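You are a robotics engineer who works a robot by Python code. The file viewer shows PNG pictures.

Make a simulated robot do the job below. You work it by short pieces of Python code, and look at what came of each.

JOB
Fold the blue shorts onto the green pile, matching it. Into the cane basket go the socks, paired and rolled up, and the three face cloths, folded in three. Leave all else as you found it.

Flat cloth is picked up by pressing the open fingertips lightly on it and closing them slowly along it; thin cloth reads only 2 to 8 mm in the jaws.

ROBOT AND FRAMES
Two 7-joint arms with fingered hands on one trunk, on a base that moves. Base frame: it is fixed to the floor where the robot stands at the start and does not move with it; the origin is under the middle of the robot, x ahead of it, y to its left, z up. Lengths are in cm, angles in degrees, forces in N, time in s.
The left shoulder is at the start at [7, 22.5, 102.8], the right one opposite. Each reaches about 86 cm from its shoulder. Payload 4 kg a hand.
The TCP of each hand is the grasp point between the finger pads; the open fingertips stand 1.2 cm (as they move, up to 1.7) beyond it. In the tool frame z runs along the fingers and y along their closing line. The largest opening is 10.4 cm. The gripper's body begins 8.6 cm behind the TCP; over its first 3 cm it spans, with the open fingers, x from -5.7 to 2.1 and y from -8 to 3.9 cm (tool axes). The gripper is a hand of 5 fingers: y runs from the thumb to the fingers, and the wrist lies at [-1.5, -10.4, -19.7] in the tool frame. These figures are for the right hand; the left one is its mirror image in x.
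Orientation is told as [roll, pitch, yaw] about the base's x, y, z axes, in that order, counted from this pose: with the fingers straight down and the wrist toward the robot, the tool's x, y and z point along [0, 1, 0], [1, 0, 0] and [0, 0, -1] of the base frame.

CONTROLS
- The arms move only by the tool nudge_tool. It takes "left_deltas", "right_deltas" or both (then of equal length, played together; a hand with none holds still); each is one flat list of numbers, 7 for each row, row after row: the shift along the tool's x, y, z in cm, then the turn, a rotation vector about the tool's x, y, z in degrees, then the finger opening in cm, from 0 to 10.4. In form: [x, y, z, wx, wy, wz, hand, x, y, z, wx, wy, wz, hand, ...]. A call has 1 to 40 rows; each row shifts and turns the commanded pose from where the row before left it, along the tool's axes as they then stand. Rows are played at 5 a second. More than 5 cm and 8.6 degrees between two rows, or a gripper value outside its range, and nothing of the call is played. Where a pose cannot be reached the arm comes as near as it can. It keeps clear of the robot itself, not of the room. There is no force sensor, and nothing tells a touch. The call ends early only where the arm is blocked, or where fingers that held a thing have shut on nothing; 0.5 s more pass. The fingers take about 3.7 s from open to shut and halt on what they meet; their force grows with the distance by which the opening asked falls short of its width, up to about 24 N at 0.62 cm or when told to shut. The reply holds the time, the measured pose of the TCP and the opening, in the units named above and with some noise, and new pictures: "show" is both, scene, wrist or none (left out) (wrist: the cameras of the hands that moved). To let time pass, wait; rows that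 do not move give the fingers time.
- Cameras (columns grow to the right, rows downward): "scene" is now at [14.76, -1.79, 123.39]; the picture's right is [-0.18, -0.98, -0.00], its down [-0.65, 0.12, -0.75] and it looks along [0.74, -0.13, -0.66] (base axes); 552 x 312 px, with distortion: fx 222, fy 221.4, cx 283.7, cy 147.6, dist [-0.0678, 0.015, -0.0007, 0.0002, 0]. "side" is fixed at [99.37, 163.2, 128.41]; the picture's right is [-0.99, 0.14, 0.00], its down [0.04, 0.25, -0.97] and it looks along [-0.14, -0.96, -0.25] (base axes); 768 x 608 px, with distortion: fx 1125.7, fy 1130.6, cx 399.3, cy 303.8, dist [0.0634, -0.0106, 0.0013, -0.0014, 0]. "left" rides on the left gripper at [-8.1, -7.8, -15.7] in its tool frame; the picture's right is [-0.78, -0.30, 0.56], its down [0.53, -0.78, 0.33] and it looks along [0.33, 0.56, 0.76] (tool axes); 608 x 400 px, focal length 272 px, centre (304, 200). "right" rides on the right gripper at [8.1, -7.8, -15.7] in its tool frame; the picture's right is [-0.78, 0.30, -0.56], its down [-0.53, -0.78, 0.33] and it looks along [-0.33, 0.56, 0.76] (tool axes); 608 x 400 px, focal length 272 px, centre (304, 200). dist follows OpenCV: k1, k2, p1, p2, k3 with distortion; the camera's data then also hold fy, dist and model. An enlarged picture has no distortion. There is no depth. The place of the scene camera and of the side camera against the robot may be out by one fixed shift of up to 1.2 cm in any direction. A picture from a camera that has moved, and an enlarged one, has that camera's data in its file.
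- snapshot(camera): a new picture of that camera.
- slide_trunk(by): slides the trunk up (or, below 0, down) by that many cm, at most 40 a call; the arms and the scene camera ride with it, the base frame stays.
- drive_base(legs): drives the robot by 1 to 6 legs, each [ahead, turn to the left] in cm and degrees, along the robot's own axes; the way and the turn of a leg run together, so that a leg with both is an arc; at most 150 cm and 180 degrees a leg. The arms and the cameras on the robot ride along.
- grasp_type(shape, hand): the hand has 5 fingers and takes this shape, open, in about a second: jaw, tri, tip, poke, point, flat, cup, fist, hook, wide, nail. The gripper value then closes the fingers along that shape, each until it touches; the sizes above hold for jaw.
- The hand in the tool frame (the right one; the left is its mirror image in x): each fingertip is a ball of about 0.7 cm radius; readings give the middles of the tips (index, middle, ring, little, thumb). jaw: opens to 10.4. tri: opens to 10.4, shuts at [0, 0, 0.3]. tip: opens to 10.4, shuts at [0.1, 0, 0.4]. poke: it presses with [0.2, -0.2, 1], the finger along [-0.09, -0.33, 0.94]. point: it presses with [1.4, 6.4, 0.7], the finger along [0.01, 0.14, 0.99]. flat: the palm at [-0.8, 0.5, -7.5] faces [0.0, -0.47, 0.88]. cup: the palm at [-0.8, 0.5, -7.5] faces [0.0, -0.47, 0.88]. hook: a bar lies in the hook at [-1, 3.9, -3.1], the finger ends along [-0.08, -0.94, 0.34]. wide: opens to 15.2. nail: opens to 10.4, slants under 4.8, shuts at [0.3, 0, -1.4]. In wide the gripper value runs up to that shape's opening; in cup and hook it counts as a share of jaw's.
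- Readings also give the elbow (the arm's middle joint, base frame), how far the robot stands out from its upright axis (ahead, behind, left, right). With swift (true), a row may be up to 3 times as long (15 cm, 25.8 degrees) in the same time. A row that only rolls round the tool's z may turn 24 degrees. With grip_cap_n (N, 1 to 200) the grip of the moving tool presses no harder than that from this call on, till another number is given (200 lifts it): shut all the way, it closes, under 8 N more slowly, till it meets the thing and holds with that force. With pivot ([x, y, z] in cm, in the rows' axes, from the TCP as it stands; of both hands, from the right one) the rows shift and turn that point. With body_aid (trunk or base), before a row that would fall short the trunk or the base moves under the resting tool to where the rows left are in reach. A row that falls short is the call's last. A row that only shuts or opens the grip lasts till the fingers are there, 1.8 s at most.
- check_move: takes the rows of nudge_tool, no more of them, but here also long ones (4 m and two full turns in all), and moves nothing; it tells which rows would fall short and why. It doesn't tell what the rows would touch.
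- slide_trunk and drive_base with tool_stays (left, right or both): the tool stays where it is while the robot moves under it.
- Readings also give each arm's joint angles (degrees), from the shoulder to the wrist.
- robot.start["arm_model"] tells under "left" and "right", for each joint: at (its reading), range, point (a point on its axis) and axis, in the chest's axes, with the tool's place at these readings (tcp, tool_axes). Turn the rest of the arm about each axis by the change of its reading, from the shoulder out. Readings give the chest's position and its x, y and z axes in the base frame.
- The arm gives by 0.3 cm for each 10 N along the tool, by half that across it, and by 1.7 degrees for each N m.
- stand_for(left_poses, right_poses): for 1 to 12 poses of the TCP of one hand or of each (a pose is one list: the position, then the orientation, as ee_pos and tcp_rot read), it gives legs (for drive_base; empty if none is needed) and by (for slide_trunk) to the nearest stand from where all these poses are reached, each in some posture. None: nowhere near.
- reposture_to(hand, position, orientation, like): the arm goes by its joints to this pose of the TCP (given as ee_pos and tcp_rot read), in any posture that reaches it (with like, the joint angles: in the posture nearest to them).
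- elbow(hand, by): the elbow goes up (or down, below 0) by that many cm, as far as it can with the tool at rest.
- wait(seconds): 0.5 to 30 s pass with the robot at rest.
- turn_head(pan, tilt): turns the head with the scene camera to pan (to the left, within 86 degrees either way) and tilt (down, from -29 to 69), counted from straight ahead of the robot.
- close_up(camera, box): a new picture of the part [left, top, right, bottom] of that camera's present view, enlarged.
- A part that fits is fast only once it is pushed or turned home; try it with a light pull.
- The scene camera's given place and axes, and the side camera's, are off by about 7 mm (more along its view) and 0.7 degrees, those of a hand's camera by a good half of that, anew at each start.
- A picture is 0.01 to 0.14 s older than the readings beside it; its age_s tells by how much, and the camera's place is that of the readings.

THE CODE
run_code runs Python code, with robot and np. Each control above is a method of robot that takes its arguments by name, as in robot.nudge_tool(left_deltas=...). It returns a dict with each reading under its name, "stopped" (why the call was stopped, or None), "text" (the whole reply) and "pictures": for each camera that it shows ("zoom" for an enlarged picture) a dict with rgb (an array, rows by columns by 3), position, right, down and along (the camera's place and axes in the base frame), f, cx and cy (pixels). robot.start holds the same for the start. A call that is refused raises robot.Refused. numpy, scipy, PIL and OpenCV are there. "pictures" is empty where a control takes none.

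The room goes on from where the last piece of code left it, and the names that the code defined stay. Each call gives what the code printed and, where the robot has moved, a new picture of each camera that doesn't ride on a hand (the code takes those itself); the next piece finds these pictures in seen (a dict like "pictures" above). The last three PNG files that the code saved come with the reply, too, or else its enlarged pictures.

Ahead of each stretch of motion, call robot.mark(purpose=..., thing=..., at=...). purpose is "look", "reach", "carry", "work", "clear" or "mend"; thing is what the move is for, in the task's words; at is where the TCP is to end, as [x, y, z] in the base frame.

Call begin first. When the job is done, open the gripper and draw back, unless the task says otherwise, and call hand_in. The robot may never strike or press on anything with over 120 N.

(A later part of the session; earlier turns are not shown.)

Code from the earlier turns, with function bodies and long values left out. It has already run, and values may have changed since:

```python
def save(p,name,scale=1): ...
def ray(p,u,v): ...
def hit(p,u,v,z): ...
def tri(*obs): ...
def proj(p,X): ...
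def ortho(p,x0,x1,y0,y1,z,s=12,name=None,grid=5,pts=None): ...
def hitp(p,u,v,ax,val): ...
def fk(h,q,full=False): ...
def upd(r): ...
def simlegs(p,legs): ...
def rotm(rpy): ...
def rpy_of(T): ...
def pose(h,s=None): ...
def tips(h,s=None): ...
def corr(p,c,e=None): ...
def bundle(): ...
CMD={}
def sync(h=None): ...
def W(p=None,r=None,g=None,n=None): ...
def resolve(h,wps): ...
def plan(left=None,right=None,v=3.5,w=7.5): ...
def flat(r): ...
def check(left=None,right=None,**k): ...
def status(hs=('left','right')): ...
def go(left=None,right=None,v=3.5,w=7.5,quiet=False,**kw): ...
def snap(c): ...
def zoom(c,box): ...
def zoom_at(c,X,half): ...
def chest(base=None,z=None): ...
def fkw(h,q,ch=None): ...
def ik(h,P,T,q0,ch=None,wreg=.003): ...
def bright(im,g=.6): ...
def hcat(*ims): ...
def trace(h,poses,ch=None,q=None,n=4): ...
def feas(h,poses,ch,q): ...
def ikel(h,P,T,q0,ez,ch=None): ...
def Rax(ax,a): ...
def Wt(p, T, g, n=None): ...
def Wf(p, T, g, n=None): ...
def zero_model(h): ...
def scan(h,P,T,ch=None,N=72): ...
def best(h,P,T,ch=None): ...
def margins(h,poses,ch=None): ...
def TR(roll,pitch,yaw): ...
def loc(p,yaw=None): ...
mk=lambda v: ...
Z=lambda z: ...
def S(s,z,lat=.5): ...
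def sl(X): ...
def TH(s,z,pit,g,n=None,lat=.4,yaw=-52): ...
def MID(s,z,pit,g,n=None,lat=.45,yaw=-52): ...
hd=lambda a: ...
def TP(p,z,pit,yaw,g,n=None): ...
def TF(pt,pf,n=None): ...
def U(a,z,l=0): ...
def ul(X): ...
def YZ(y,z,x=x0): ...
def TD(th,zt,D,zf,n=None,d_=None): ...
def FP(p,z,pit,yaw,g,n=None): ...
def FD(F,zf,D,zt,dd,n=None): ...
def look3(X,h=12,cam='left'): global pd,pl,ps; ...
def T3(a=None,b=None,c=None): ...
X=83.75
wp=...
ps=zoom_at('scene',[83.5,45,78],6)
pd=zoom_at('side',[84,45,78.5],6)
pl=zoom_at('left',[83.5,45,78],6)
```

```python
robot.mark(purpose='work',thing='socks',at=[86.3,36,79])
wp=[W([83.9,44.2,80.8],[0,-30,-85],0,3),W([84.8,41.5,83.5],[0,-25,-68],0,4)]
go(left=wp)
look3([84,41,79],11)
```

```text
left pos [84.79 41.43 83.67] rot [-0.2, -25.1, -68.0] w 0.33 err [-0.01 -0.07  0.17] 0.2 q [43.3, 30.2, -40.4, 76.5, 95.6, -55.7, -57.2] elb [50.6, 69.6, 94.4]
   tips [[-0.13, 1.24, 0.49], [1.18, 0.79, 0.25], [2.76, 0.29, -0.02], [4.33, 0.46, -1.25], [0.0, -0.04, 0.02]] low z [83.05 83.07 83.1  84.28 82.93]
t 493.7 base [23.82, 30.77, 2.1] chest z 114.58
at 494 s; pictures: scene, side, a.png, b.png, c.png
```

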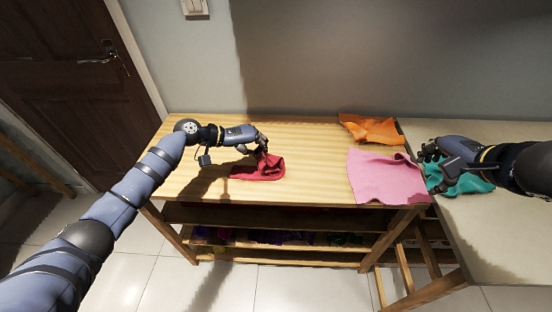

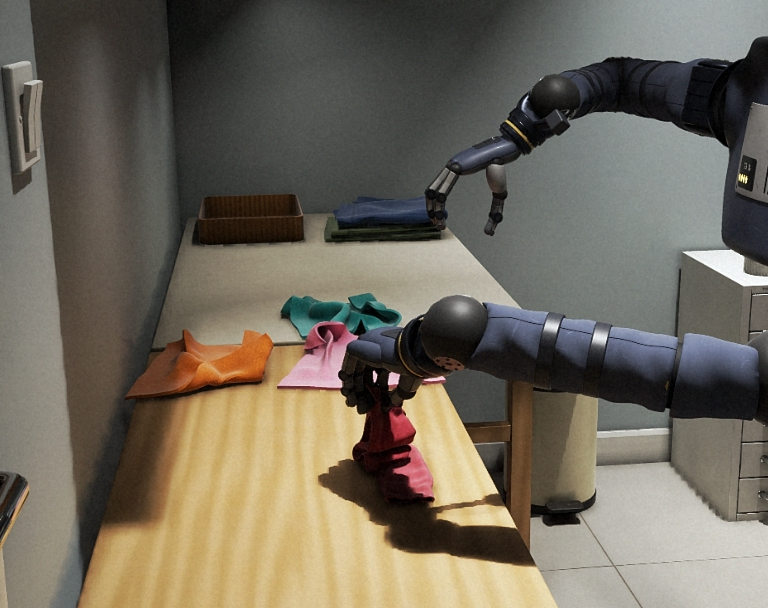

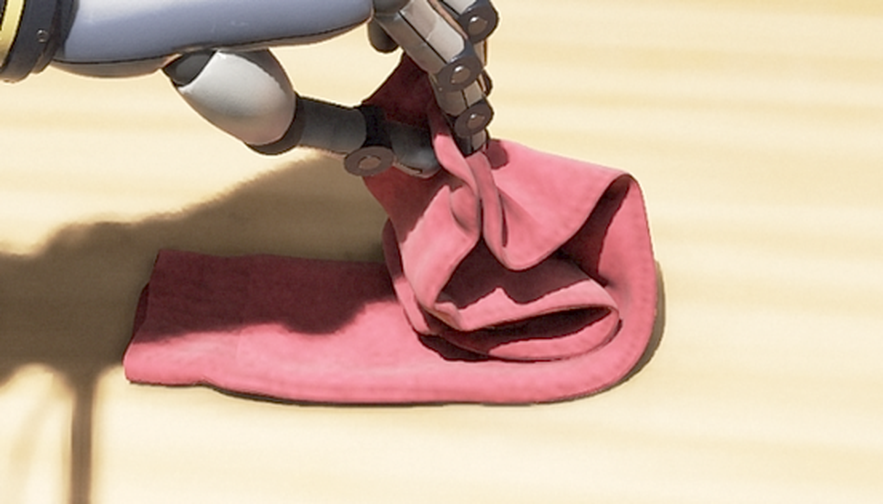

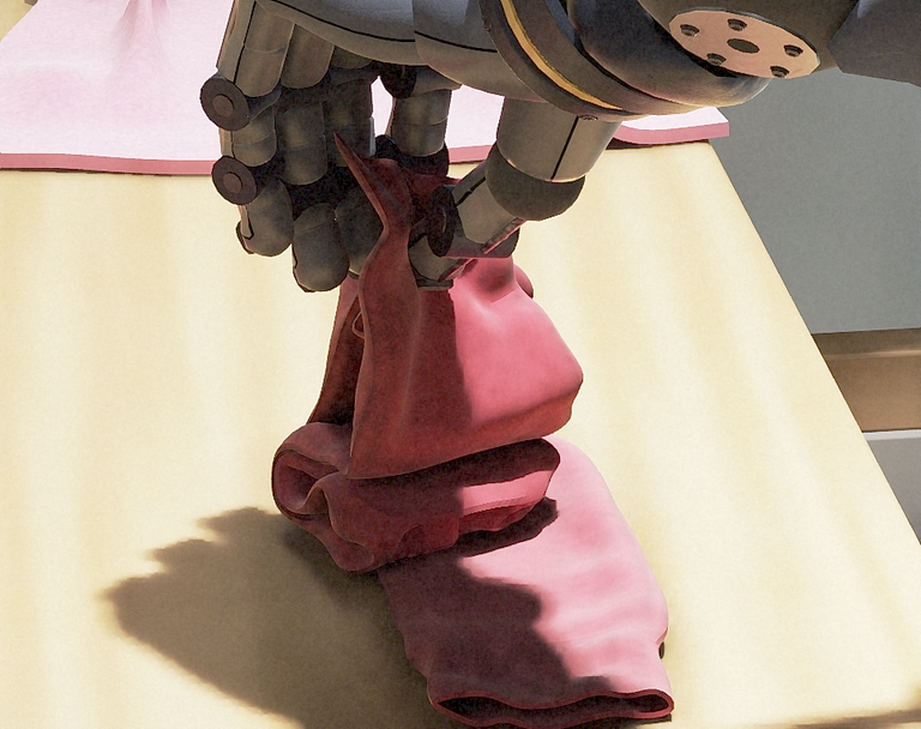

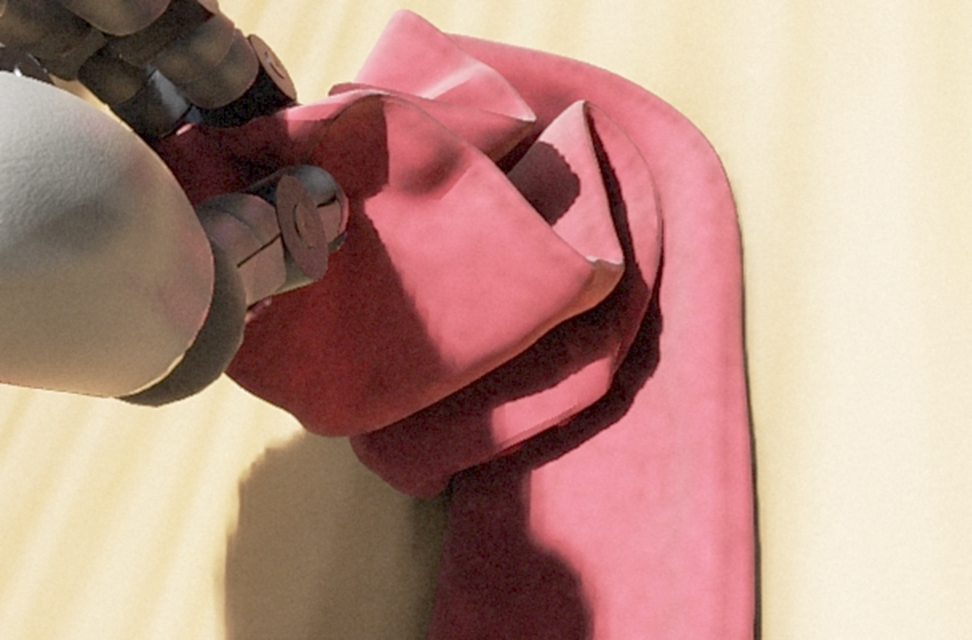

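```python
wp=[W([86.6,38.0,85.3],[0,-15,-52],0,3),W([89.6,34.6,84.2],[0,-5,-38],0,3)]
r=check(left=wp)
if 'short' not in r['text']: go(left=wp)
look3([86,39,79],12)
```

```text
6 rows: every row is in reach
left fingertips at the last pose, as now bent (base frame): [[90.6, 33.6, 84.0], [91.0, 35.0, 84.2], [91.6, 36.5, 84.4], [92.6, 37.7, 85.6], [89.5, 34.6, 84.4]]
left pos [89.64 34.55 84.32] rot [-0.4, -5.0, -37.6] w 0.3 err [ 0.04 -0.05  0.12] 0.5 q [56.6, 17.1, -54.6, 75.0, 49.5, -59.8, 4.7] elb [57.1, 62.5, 97.9]
   tips [[-0.13, 1.24, 0.49], [1.18, 0.79, 0.25], [2.76, 0.29, -0.02], [4.33, 0.46, -1.25], [0.0, -0.04, 0.02]] low z [83.24 83.43 83.65 84.88 83.6 ]
t 495.4 base [23.81, 30.77, 2.1] chest z 114.58
at 496 s; pictures: scene, side, a.png, b.png, c.png
```

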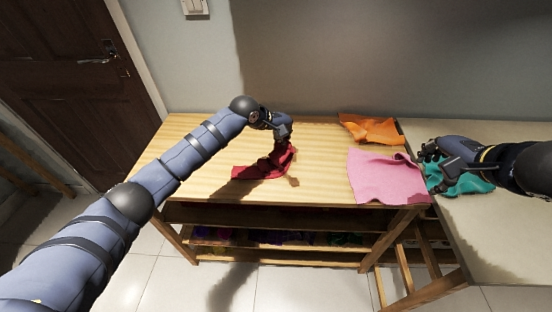

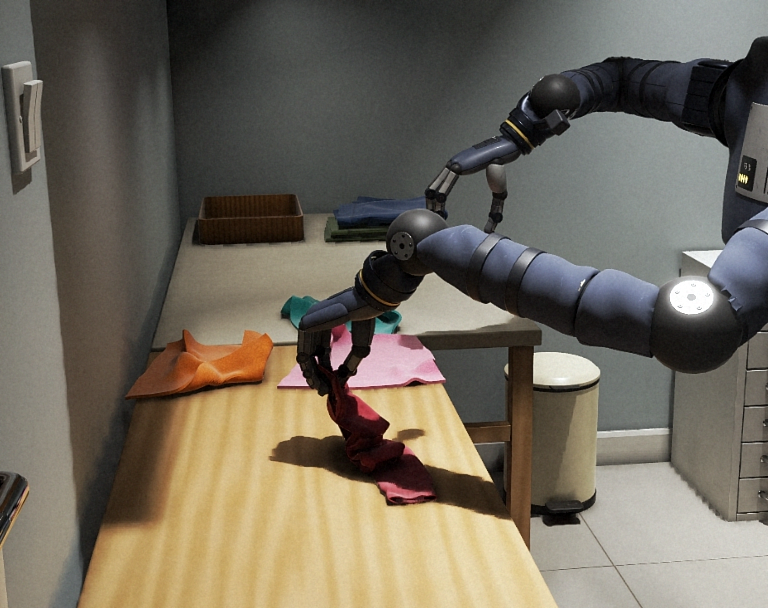

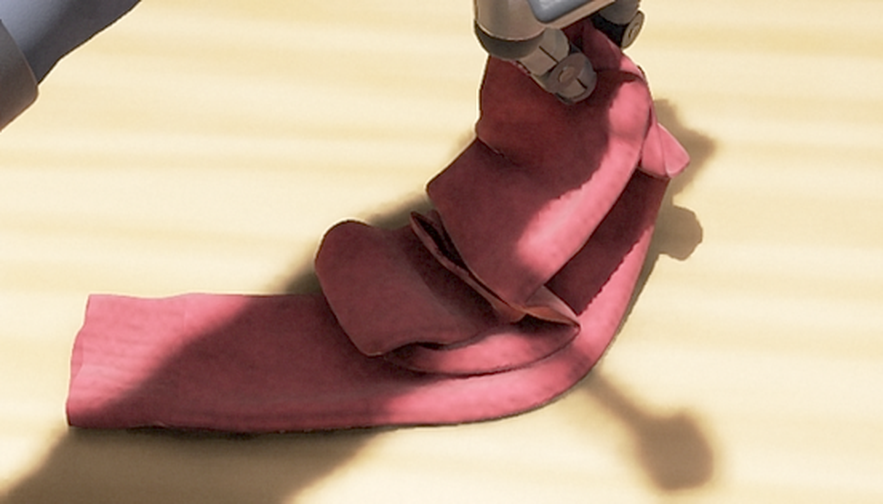

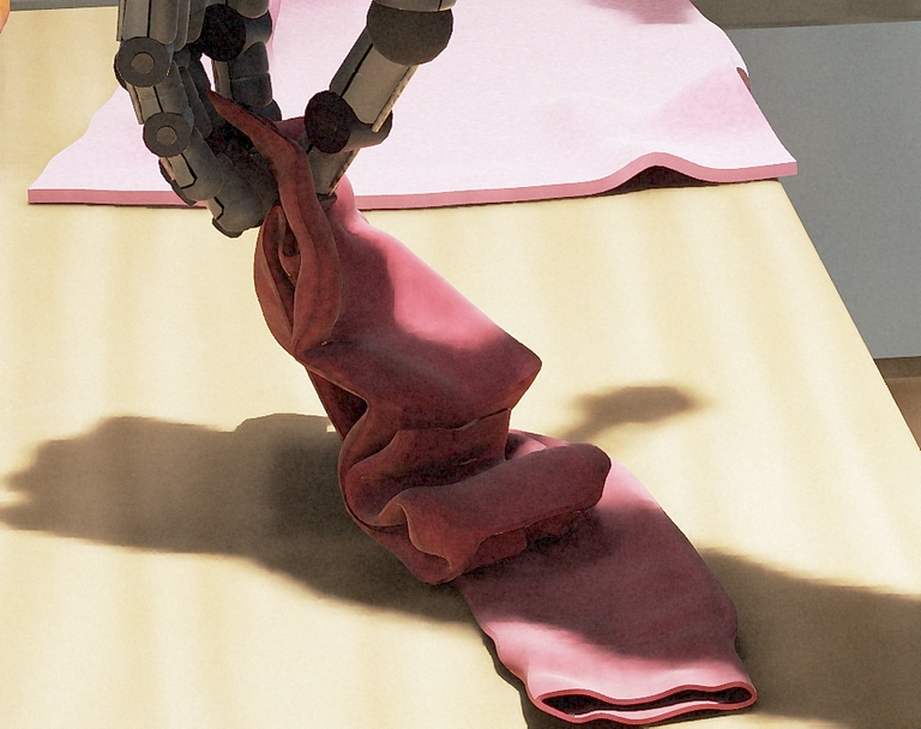

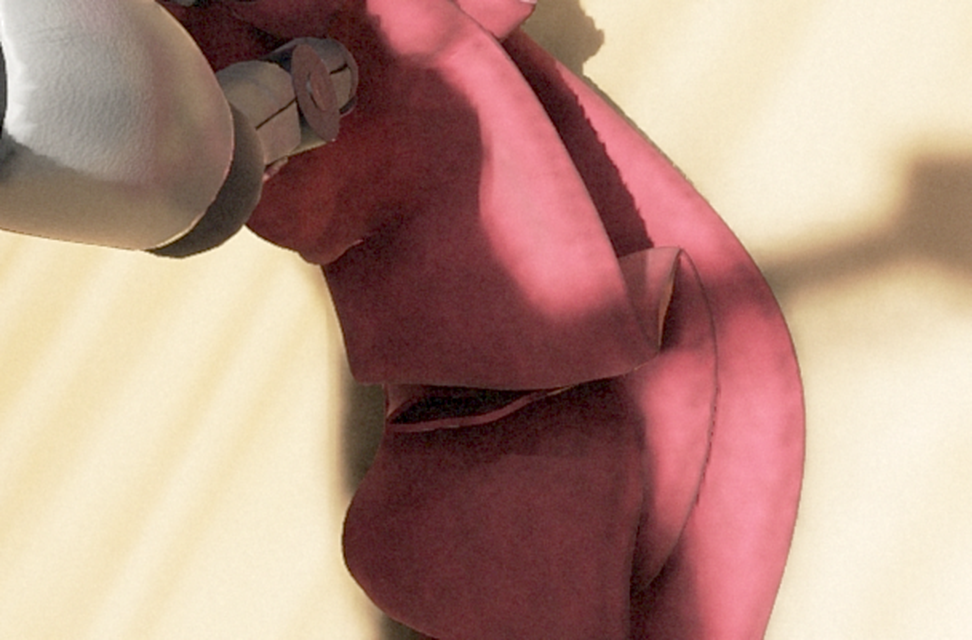

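```python
wp=[W([91.0,33.6,81.2],[0,-18,-37],0,3),W([89.0,35.0,79.7],[0,-36,-37],0,3),W([86.3,36.9,79.7],[0,-42,-38],0,3)]
r=check(left=wp)
trace('left',[(w['p'],w['r']) for w in wp])
if 'short' not in r['text']: go(left=wp)
look3([86,38,78],11)
```

```text
9 rows: every row is in reach
left fingertips at the last pose, as now bent (base frame): [[87.3, 35.9, 80.4], [87.7, 37.3, 80.2], [88.2, 38.9, 80.1], [88.6, 40.5, 81.1], [86.2, 36.8, 79.8]]
left [91.0, 33.6, 81.2] q [ 48.  18. -53.  76.  44. -42.   4.] err 0.0 elb [54. 63. 94.] wr [79. 44. 97.]
left [89.0, 35.0, 79.7] q [ 35.  24. -50.  83.  40. -18.   2.] err 0.0 elb [48. 66. 90.] wr [74. 48. 90.]
left [86.3, 36.9, 79.7] q [ 31.  30. -50.  88.  41.  -9.   1.] err 0.0 elb [46. 69. 90.] wr [71. 51. 87.]
left pos [86.29 36.78 79.86] rot [-0.4, -42.1, -37.7] w 0.3 err [-0.01 -0.12  0.16] 0.3 q [30.4, 29.8, -49.8, 87.8, 40.9, -9.2, 1.0] elb [45.5, 69.0, 89.9]
   tips [[-0.13, 1.24, 0.49], [1.18, 0.79, 0.25], [2.76, 0.29, -0.02], [4.33, 0.46, -1.25], [0.0, -0.04, 0.02]] low z [79.63 79.5  79.35 80.37 79.12]
t 497.9 base [23.82, 30.77, 2.1] chest z 114.58
at 498 s; pictures: scene, side, a.png, b.png, c.png
```

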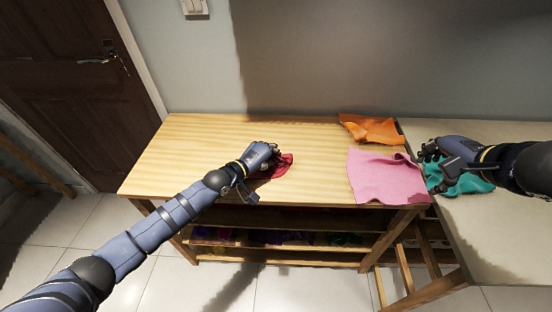

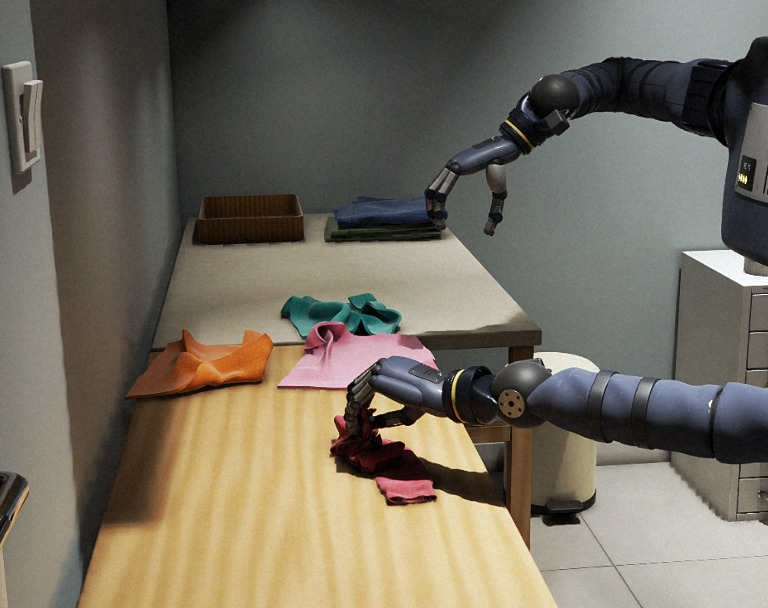

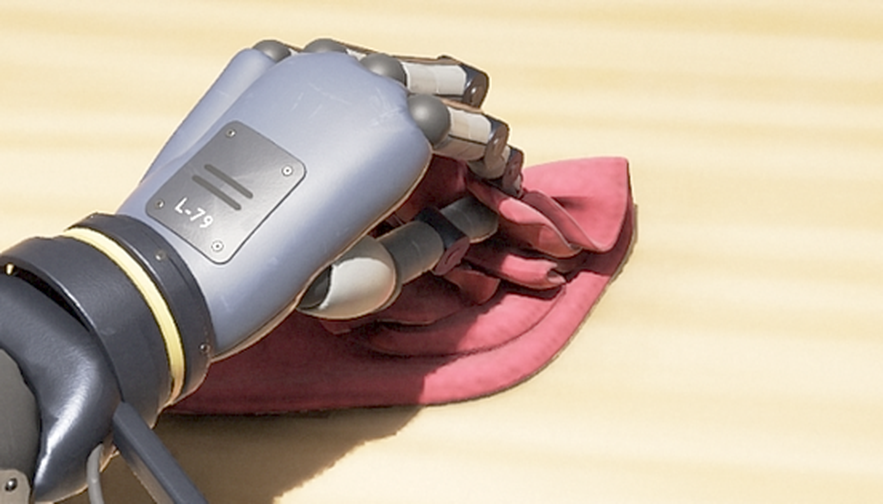

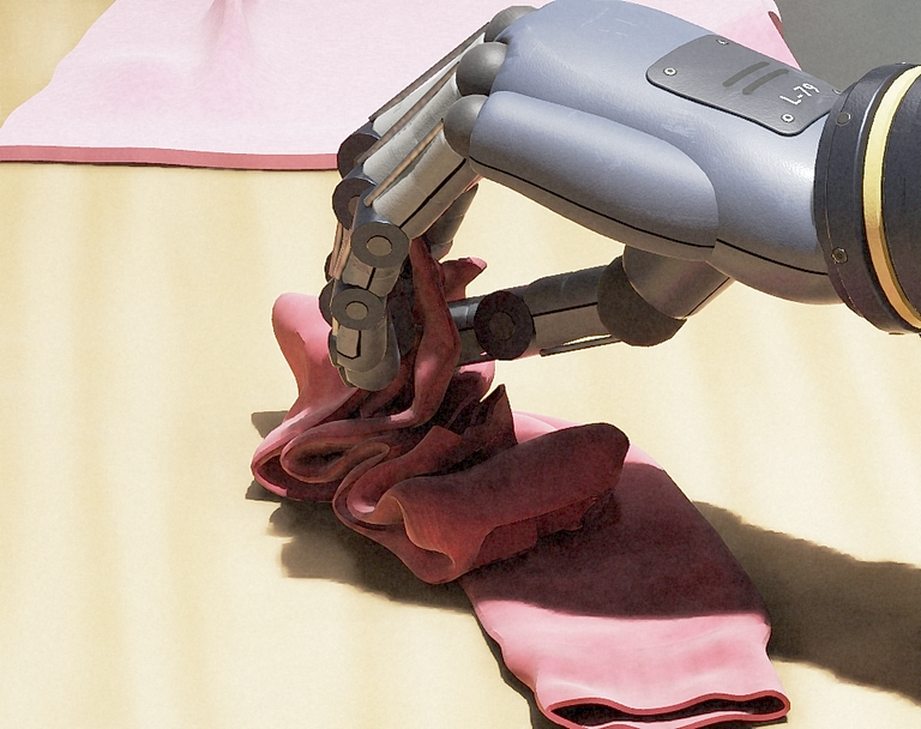

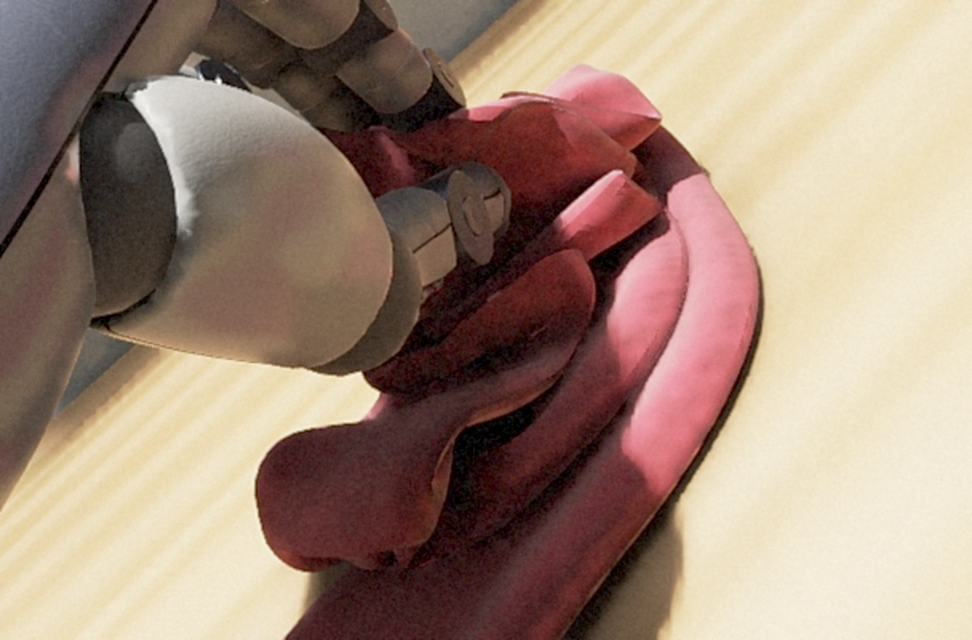

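```python
print('U outer',T3((626,160),(283,298),(585,68)))
print('toe outer',T3((608,248),None,(660,122)))
print('U inner',[hit(pd,253/1.2,470/1.2,z).round(1) for z in (76.5,77,77.5)])
print('wad nose near',T3((325,325),(625,440),(300,565)))
print('Z outer',T3((562,275),(490,372),(662,208)))
print('cuff',[hit(pd,u/1.2,v/1.2,76.3).round(1) for u,v in [(535,700),(788,705)]])
print('wad nose far',[hit(pd,435/1.2,580/1.2,z).round(1) for z in (76.3,76.8)])
print(tips('left').round(1))
a=ortho(ps,74,96,28,52,77.3,s=30,grid=2);save(bright(a),'a.png')
```

```text
U outer (array([89.76, 31.75, 78.88]), [0.03, 0.18, 0.2])
toe outer (array([86.34, 32.4 , 78.12]), [0.1, 0.1])
U inner [array([91. , 37.4, 76.5]), array([91.1, 38.7, 77. ]), array([91.1, 39.9, 77.5])]
wad nose near (array([82.56, 42.22, 78.7 ]), [0.63, 0.16, 0.62])
Z outer (array([85.13, 34.05, 77.49]), [0.33, 0.28, 0.09])
cuff [array([85.9, 51.1, 76.3]), array([80.6, 52.2, 76.3])]
wad nose far [array([87.4, 44.2, 76.3]), array([87.5, 45.4, 76.8])]
[[87.2 35.9 80.3]
 [87.6 37.2 80.2]
 [88.1 38.8 80.1]
 [88.6 40.5 81.1]
 [86.3 36.8 79.8]]
at 498 s; pictures: a.png
```

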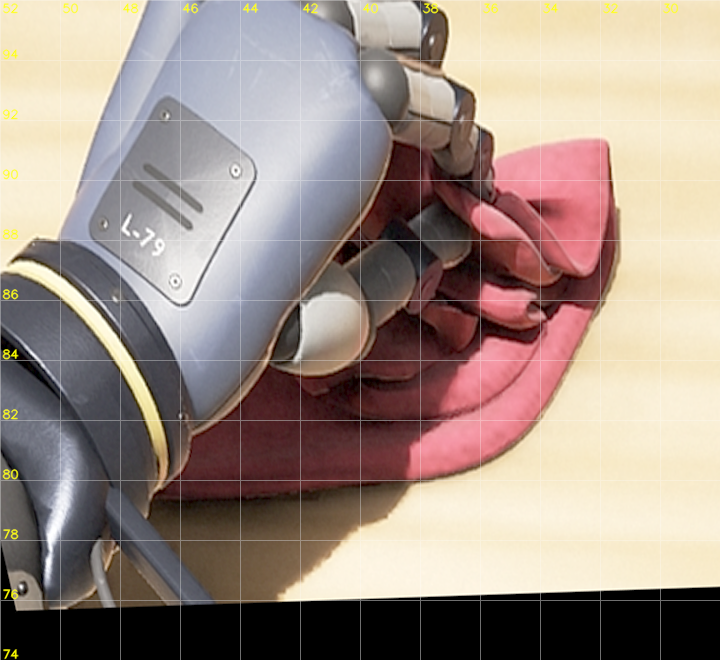

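```python
F=np.array([87.5,36.2]);dd=hd(-32)[:2]
wp=[FD(F,79.8,2.6,79.5,dd,4),FD(F,78.7,3.6,79.9,dd,3),FD(F,78.2,4.8,80.4,dd,3)]
r=check(left=wp)
if 'short' not in r['text']: go(left=wp)
look3([87,37,78],9)
```

```text
11 rows: every row is in reach
left fingertips at the last pose, as now bent (base frame): [[86.4, 36.7, 78.8], [86.7, 38.0, 79.2], [87.3, 39.5, 79.7], [88.7, 40.4, 80.7], [85.5, 37.3, 79.8]]
left pos [85.54 37.28 79.8 ] rot [-0.1, 24.6, -32.0] w 3.76 err [-0.05 -0.11  0.18] 0.1 q [61.4, 6.4, -55.1, 56.5, 48.2, -84.6, 4.5] elb [59.5, 56.5, 99.6]
   tips [[-0.52, 2.69, 0.38], [1.05, 2.57, 0.44], [2.79, 2.56, 0.02], [4.31, 2.81, -1.18], [0.06, -2.75, 0.2]] low z [77.64 77.63 78.01 79.   80.06]
t 500.7 base [23.82, 30.77, 2.1] chest z 114.39
at 501 s; pictures: scene, side, a.png, b.png, c.png
```

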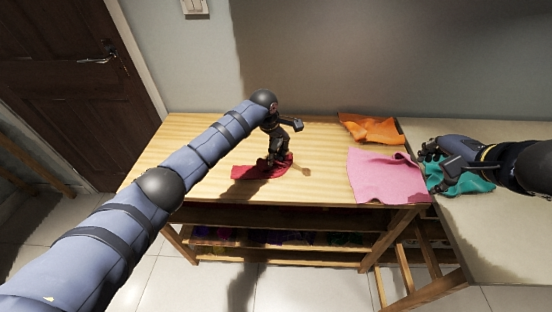

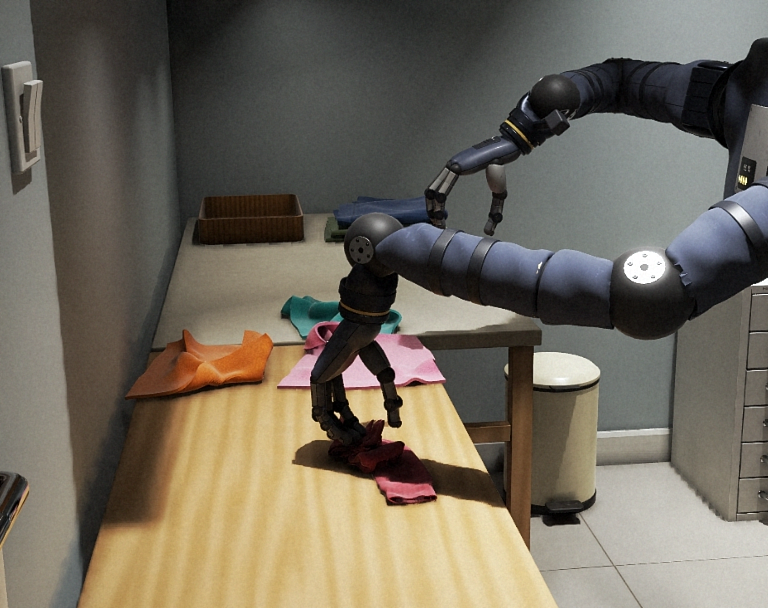

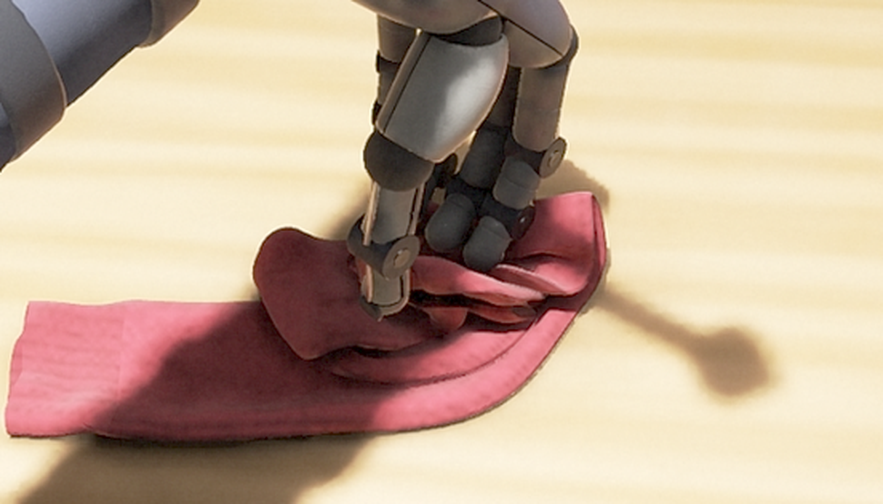

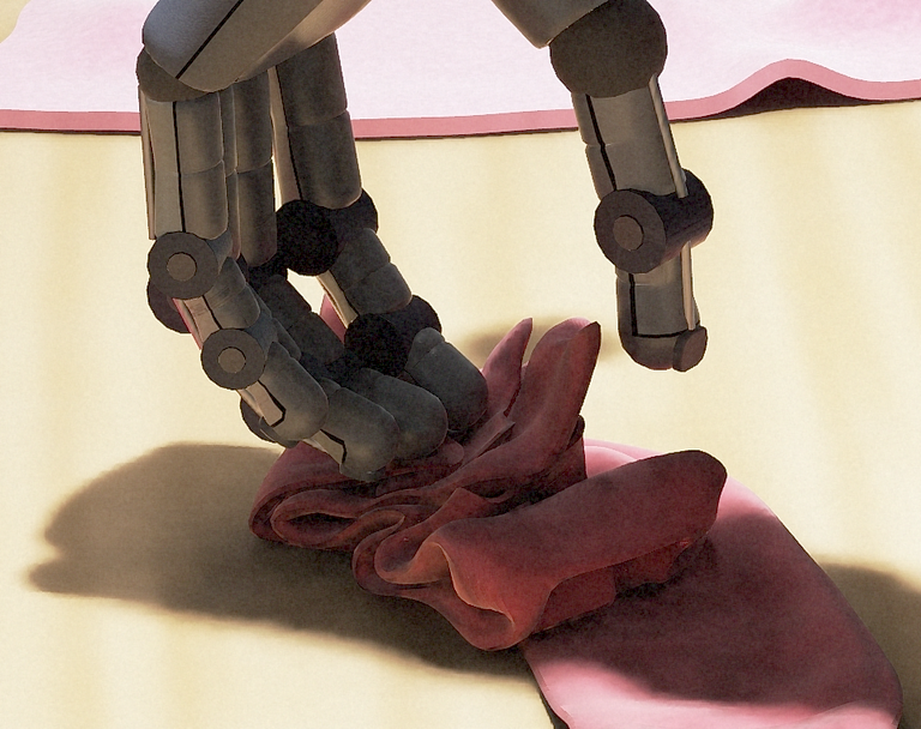

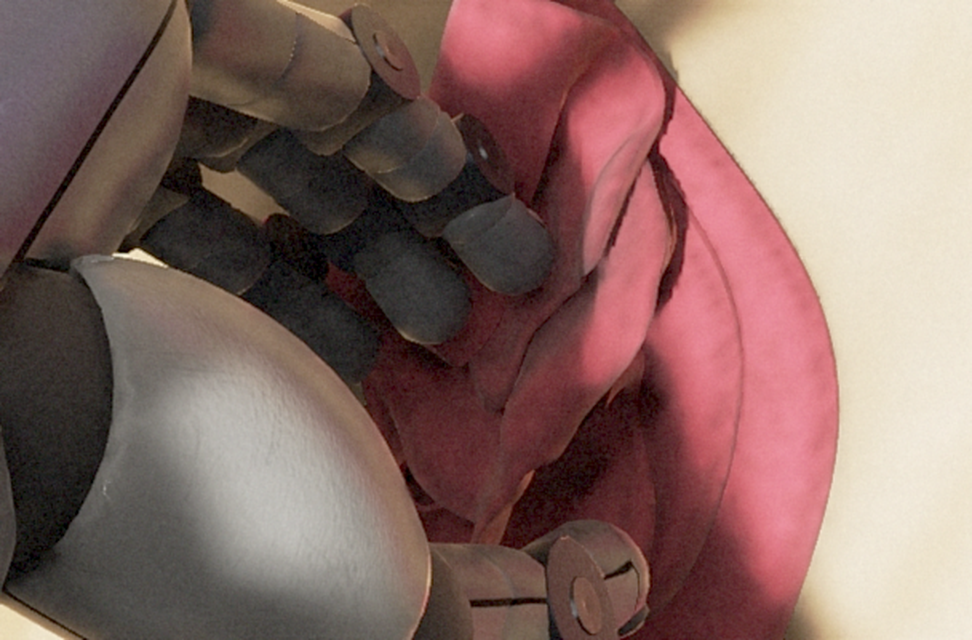

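```python
d12=hd(-12)[:2]
wp=[FD(np.array([87.9,35.8]),79.5,4.8,81.6,hd(-26)[:2],2),FD(np.array([89.3,34.6]),79.4,5.0,81.6,d12,2),FD(np.array([89.4,34.5]),77.35,5.4,80.4,d12,4)]
r=check(left=wp)
if 'short' not in r['text']: go(left=wp)
look3([88,36,78],9)
```

```text
8 rows: every row is in reach
left fingertips at the last pose, as now bent (base frame): [[88.8, 33.9, 77.7], [89.2, 35.6, 77.7], [89.7, 37.2, 78.1], [90.8, 38.5, 79.0], [84.5, 35.4, 80.4]]
left pos [86.89 34.93 79.39] rot [-0.2, 29.6, -11.8] w 4.69 err [-0.04 -0.1   0.21] 0.4 q [66.2, -2.2, -55.9, 39.6, 46.2, -84.4, 20.3] elb [60.7, 51.5, 102.2]
   tips [[-0.54, 3.19, 0.41], [1.05, 3.0, 0.33], [2.79, 3.12, -0.04], [4.24, 3.28, -1.24], [0.02, -3.13, 0.31]] low z [76.76 76.92 77.18 78.14 79.97]
t 502.7 base [23.82, 30.77, 2.1] chest z 114.47
at 503 s; pictures: scene, side, a.png, b.png, c.png
```

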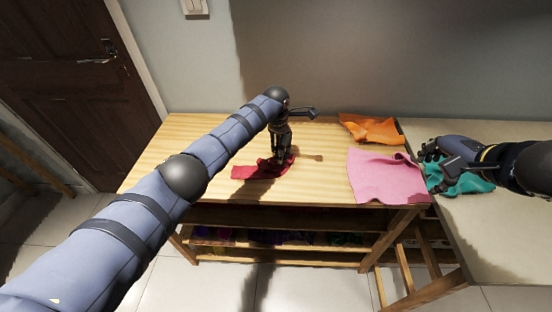

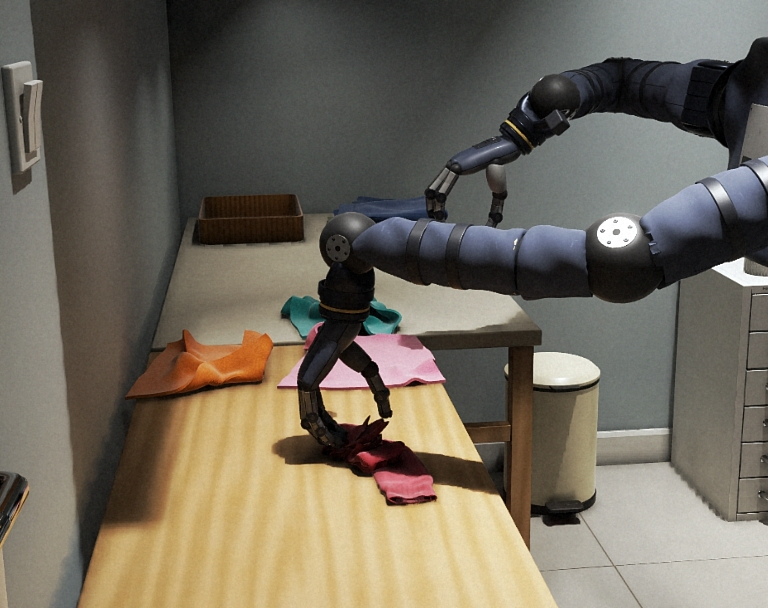

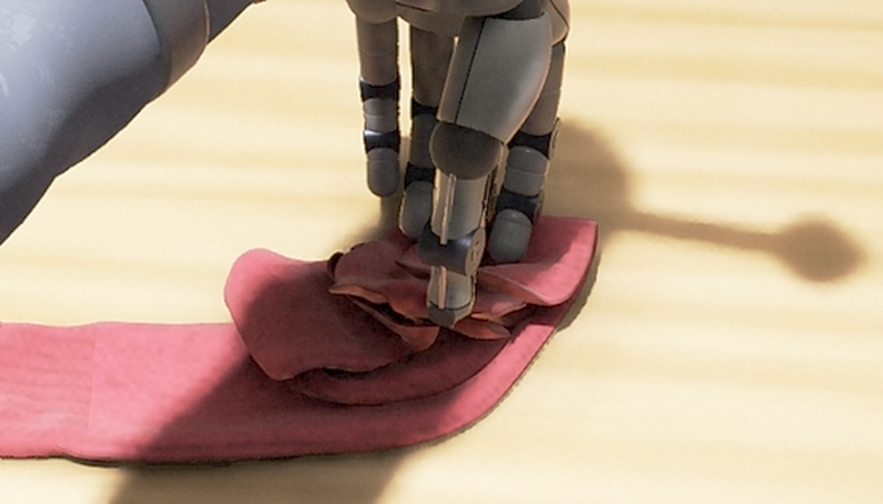

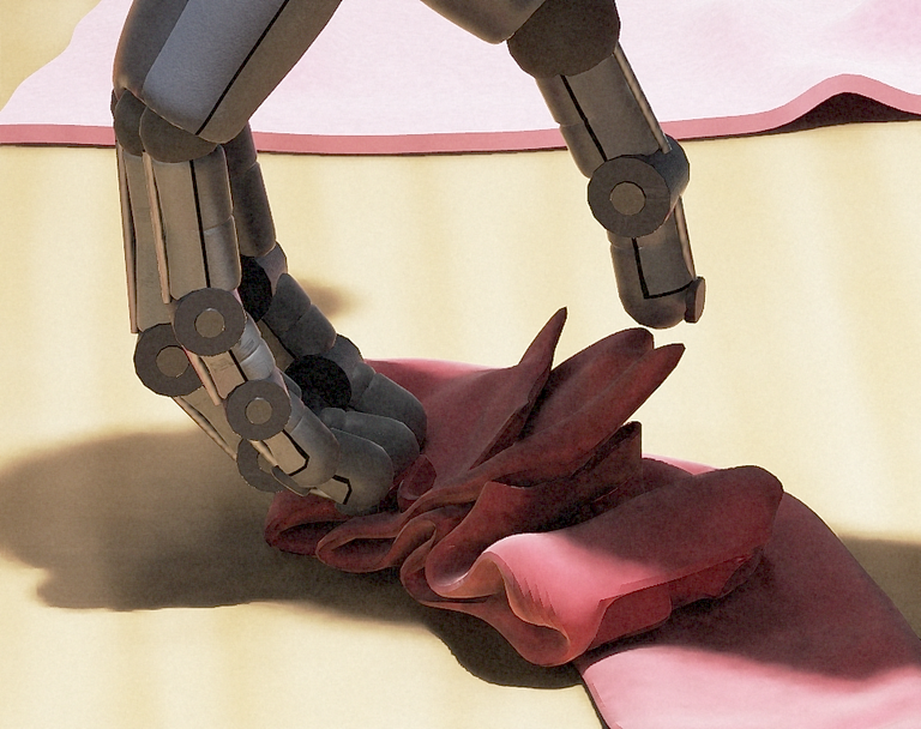

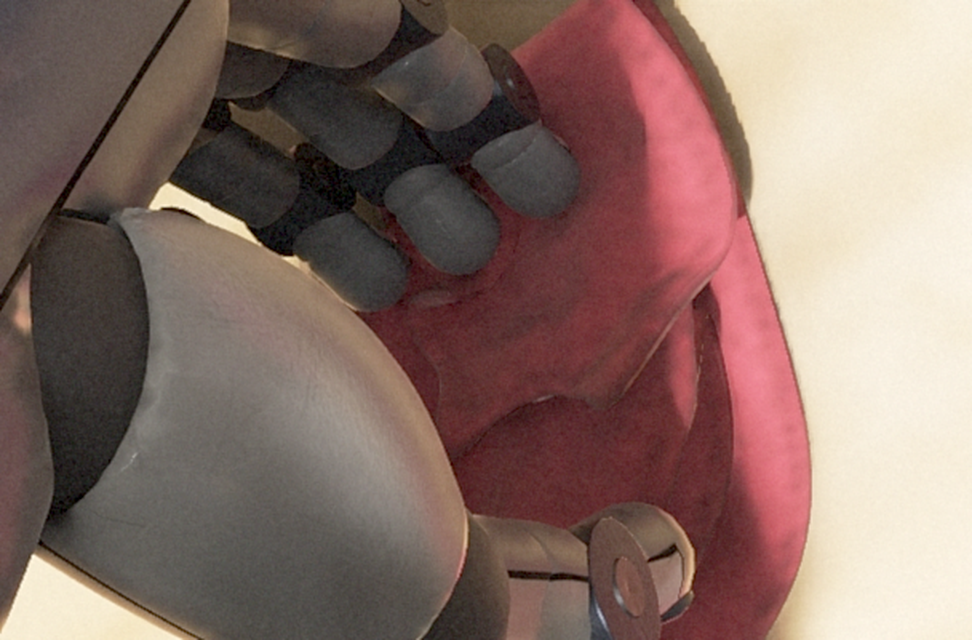

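```python
print('lower near tip',T3(None,(563,310),(600,403)))
print('lower far tip',T3((398,264),None,(450,455)))
print('lower outer',T3((550,303),None,(728,255)))
print('upper far tip',T3((330,290),(682,347),None))
print('U outer',T3((597,220),None,(605,0)))
print('U inner',[hit(pd,267/1.2,535/1.2,z).round(1) for z in (76.3,76.8)])
print('notch',[hit(pl,535/1.6,400/1.6,z).round(1) for z in (78,78.5,79,79.5)])
print(tips('left').round(1))
pl2=zoom_at('left',[87,36,78],14)
a=ortho(pl2,78,96,28,48,78.5,s=36,grid=2);b=ortho(ps,78,96,28,48,78,s=36,grid=2);save(bright(hcat(a,b),.5),'a.png')
```

```text
lower near tip (array([85.93, 34.81, 79.64]), [0.02, 0.02])
lower far tip (array([86.94, 37.66, 78.76]), [0.0, 0.0])
lower outer (array([86.19, 32.42, 77.8 ]), [0.07, 0.07])
upper far tip (array([84.16, 39.64, 80.55]), [0.01, 0.01])
U outer (array([90.12, 30.91, 77.9 ]), [0.17, 0.17])
U inner [array([92. , 37.3, 76.3]), array([92. , 38.5, 76.8])]
notch [array([86.7, 36.3, 78. ]), array([86.6, 36.1, 78.5]), array([86.6, 35.8, 79. ]), array([86.6, 35.6, 79.5])]
[[89.3 33.9 77.5]
 [89.5 35.5 77.6]
 [90.1 37.1 77.9]
 [91.1 38.4 78.8]
 [84.1 35.5 80.7]]
at 503 s; pictures: a.png
```

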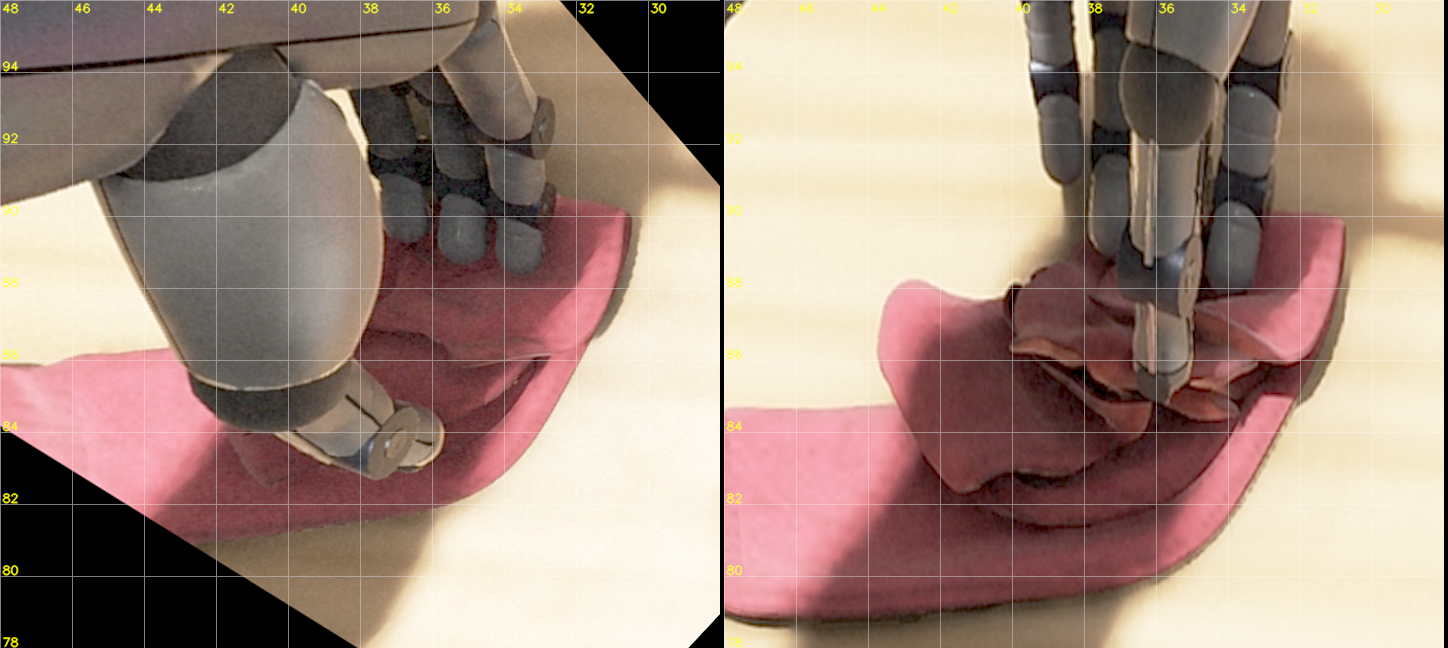

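```python
wp=[TF([85.6,35.8,80.5],[89.6,34.8,77.9],2),TF([86.9,35.7,79.8],[89.8,35.0,78.1],3),TF([87.5,35.6,78.9],[90.1,34.95,78.3],2),TF([87.4,35.55,77.9],[90.5,34.8,78.7],2),TF([87.4,35.55,77.85],[92.9,34.2,78.4],4),TF([87.4,35.55,77.85],[93.1,34.15,76.8],2)]
r=check(left=wp)
if 'short' not in r['text']: go(left=wp)
look3([88,36,78],9)
```

```text
18 rows: every row is in reach
left fingertips at the last pose, as now bent (base frame): [[93.1, 33.4, 76.9], [93.4, 35.1, 76.9], [93.9, 36.7, 77.3], [94.7, 38.1, 78.4], [87.2, 35.5, 78.1]]
left pos [90.26 34.81 77.89] rot [-0.1, 10.5, -13.8] w 4.69 err [-0.05 -0.03  0.22] 0.4 q [63.9, 8.0, -68.4, 56.3, 45.9, -65.9, 30.8] elb [59.8, 57.2, 100.6]
   tips [[-0.67, 3.03, 0.37], [1.05, 3.0, 0.33], [2.82, 3.0, 0.03], [4.35, 3.22, -1.23], [-0.05, -3.24, 0.28]] low z [76.28 76.32 76.61 77.81 77.51]
t 507.1 base [23.81, 30.77, 2.1] chest z 114.48
at 507 s; pictures: scene, side, a.png, b.png, c.png
```

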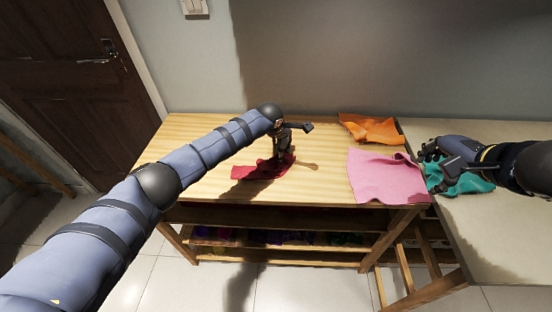

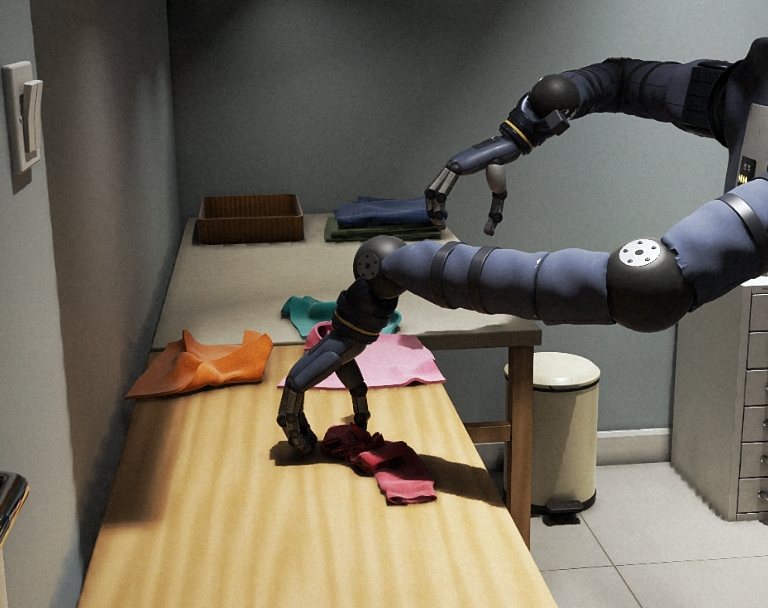

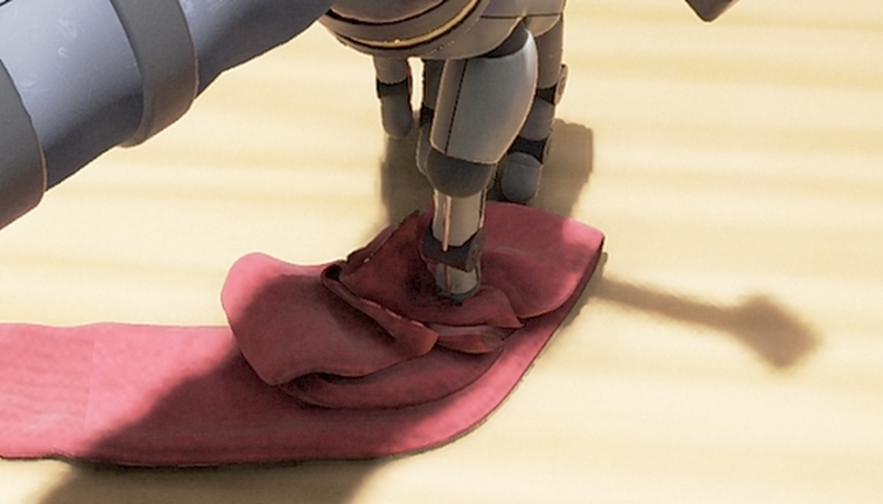

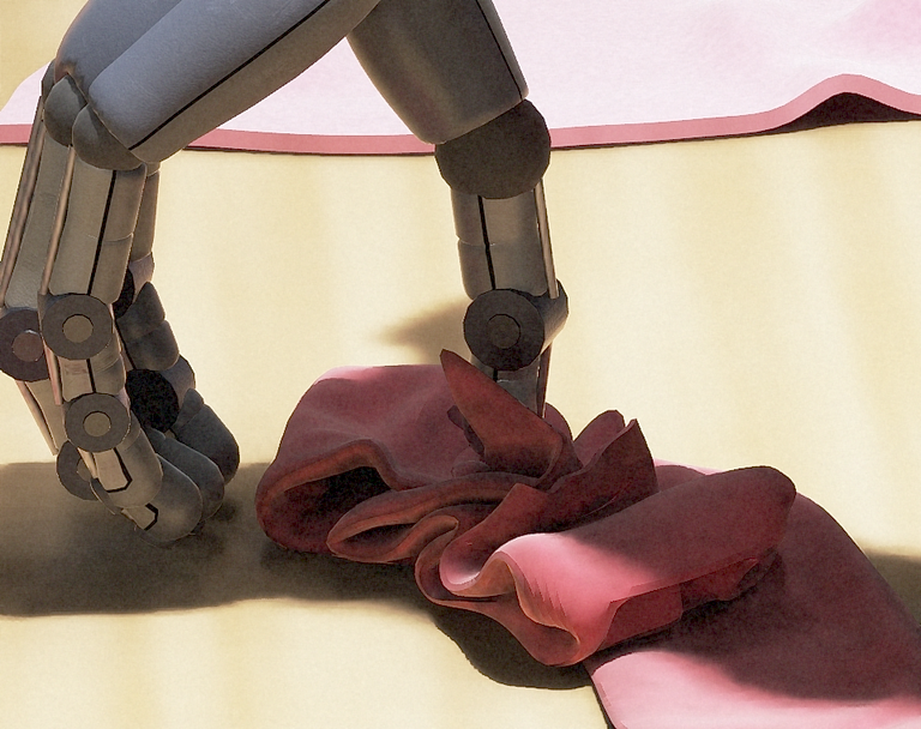

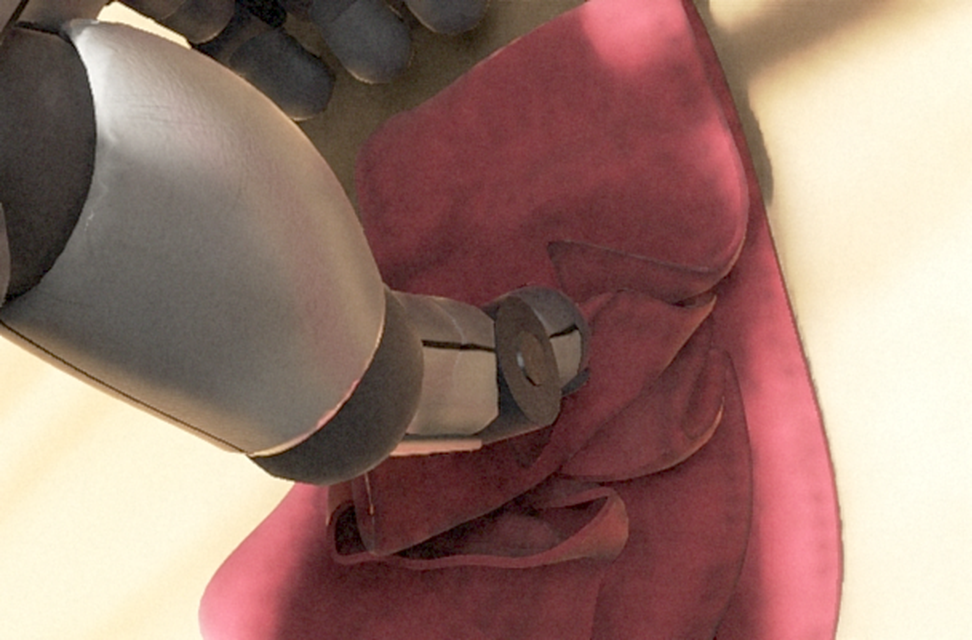

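```python
th=np.array([87.4,35.55]);d=hd(-16)[:2]
wp=[TD(th,77.7,5.0,76.58,2),FP(th+d*3.4,76.56,17,-16,2.0,3),FP(th+d*2.0,76.56,18,-16,0.6,3),FP(th+d*1.7,76.56,18,-16,0.0,3)]
go(left=wp)
go(left=[W([87.6,35.9,80.0],[0,4,-24],0,3),W([86.4,37.0,82.0],[0,-10,-40],0,3)])
look3([86,38,79],10)
```

```text
left pos [88.52 35.03 77.58] rot [-0.3, 17.8, -16.0] w 0.49 err [ 0.03 -0.21  0.42] 0.4 q [64.9, 6.0, -67.6, 52.0, 51.0, -71.2, 24.9] elb [60.2, 56.0, 101.2]
   tips [[-0.09, 1.09, 0.39], [1.03, 0.82, 0.34], [2.78, 0.34, 0.14], [4.26, 0.65, -1.2], [0.01, -0.29, 0.0]] low z [76.18 76.3  76.63 77.8  76.97]
t 510.3 base [23.82, 30.77, 2.1] chest z 114.48
left pos [86.43 36.98 82.21] rot [-0.2, -10.1, -39.7] w 0.1 err [ 0.03 -0.02  0.21] 0.3 q [56.6, 29.3, -66.0, 86.3, 53.0, -47.0, 11.1] elb [54.8, 68.8, 98.8]
   tips [[-0.08, 1.19, 0.5], [1.13, 0.83, 0.42], [2.81, 0.15, 0.1], [4.31, 0.41, -1.25], [0.03, -0.15, 0.03]] low z [81.23 81.24 81.43 82.8  81.45]
t 512.1 base [23.82, 30.77, 2.1] chest z 114.49
at 513 s; pictures: scene, side, a.png, b.png, c.png
```

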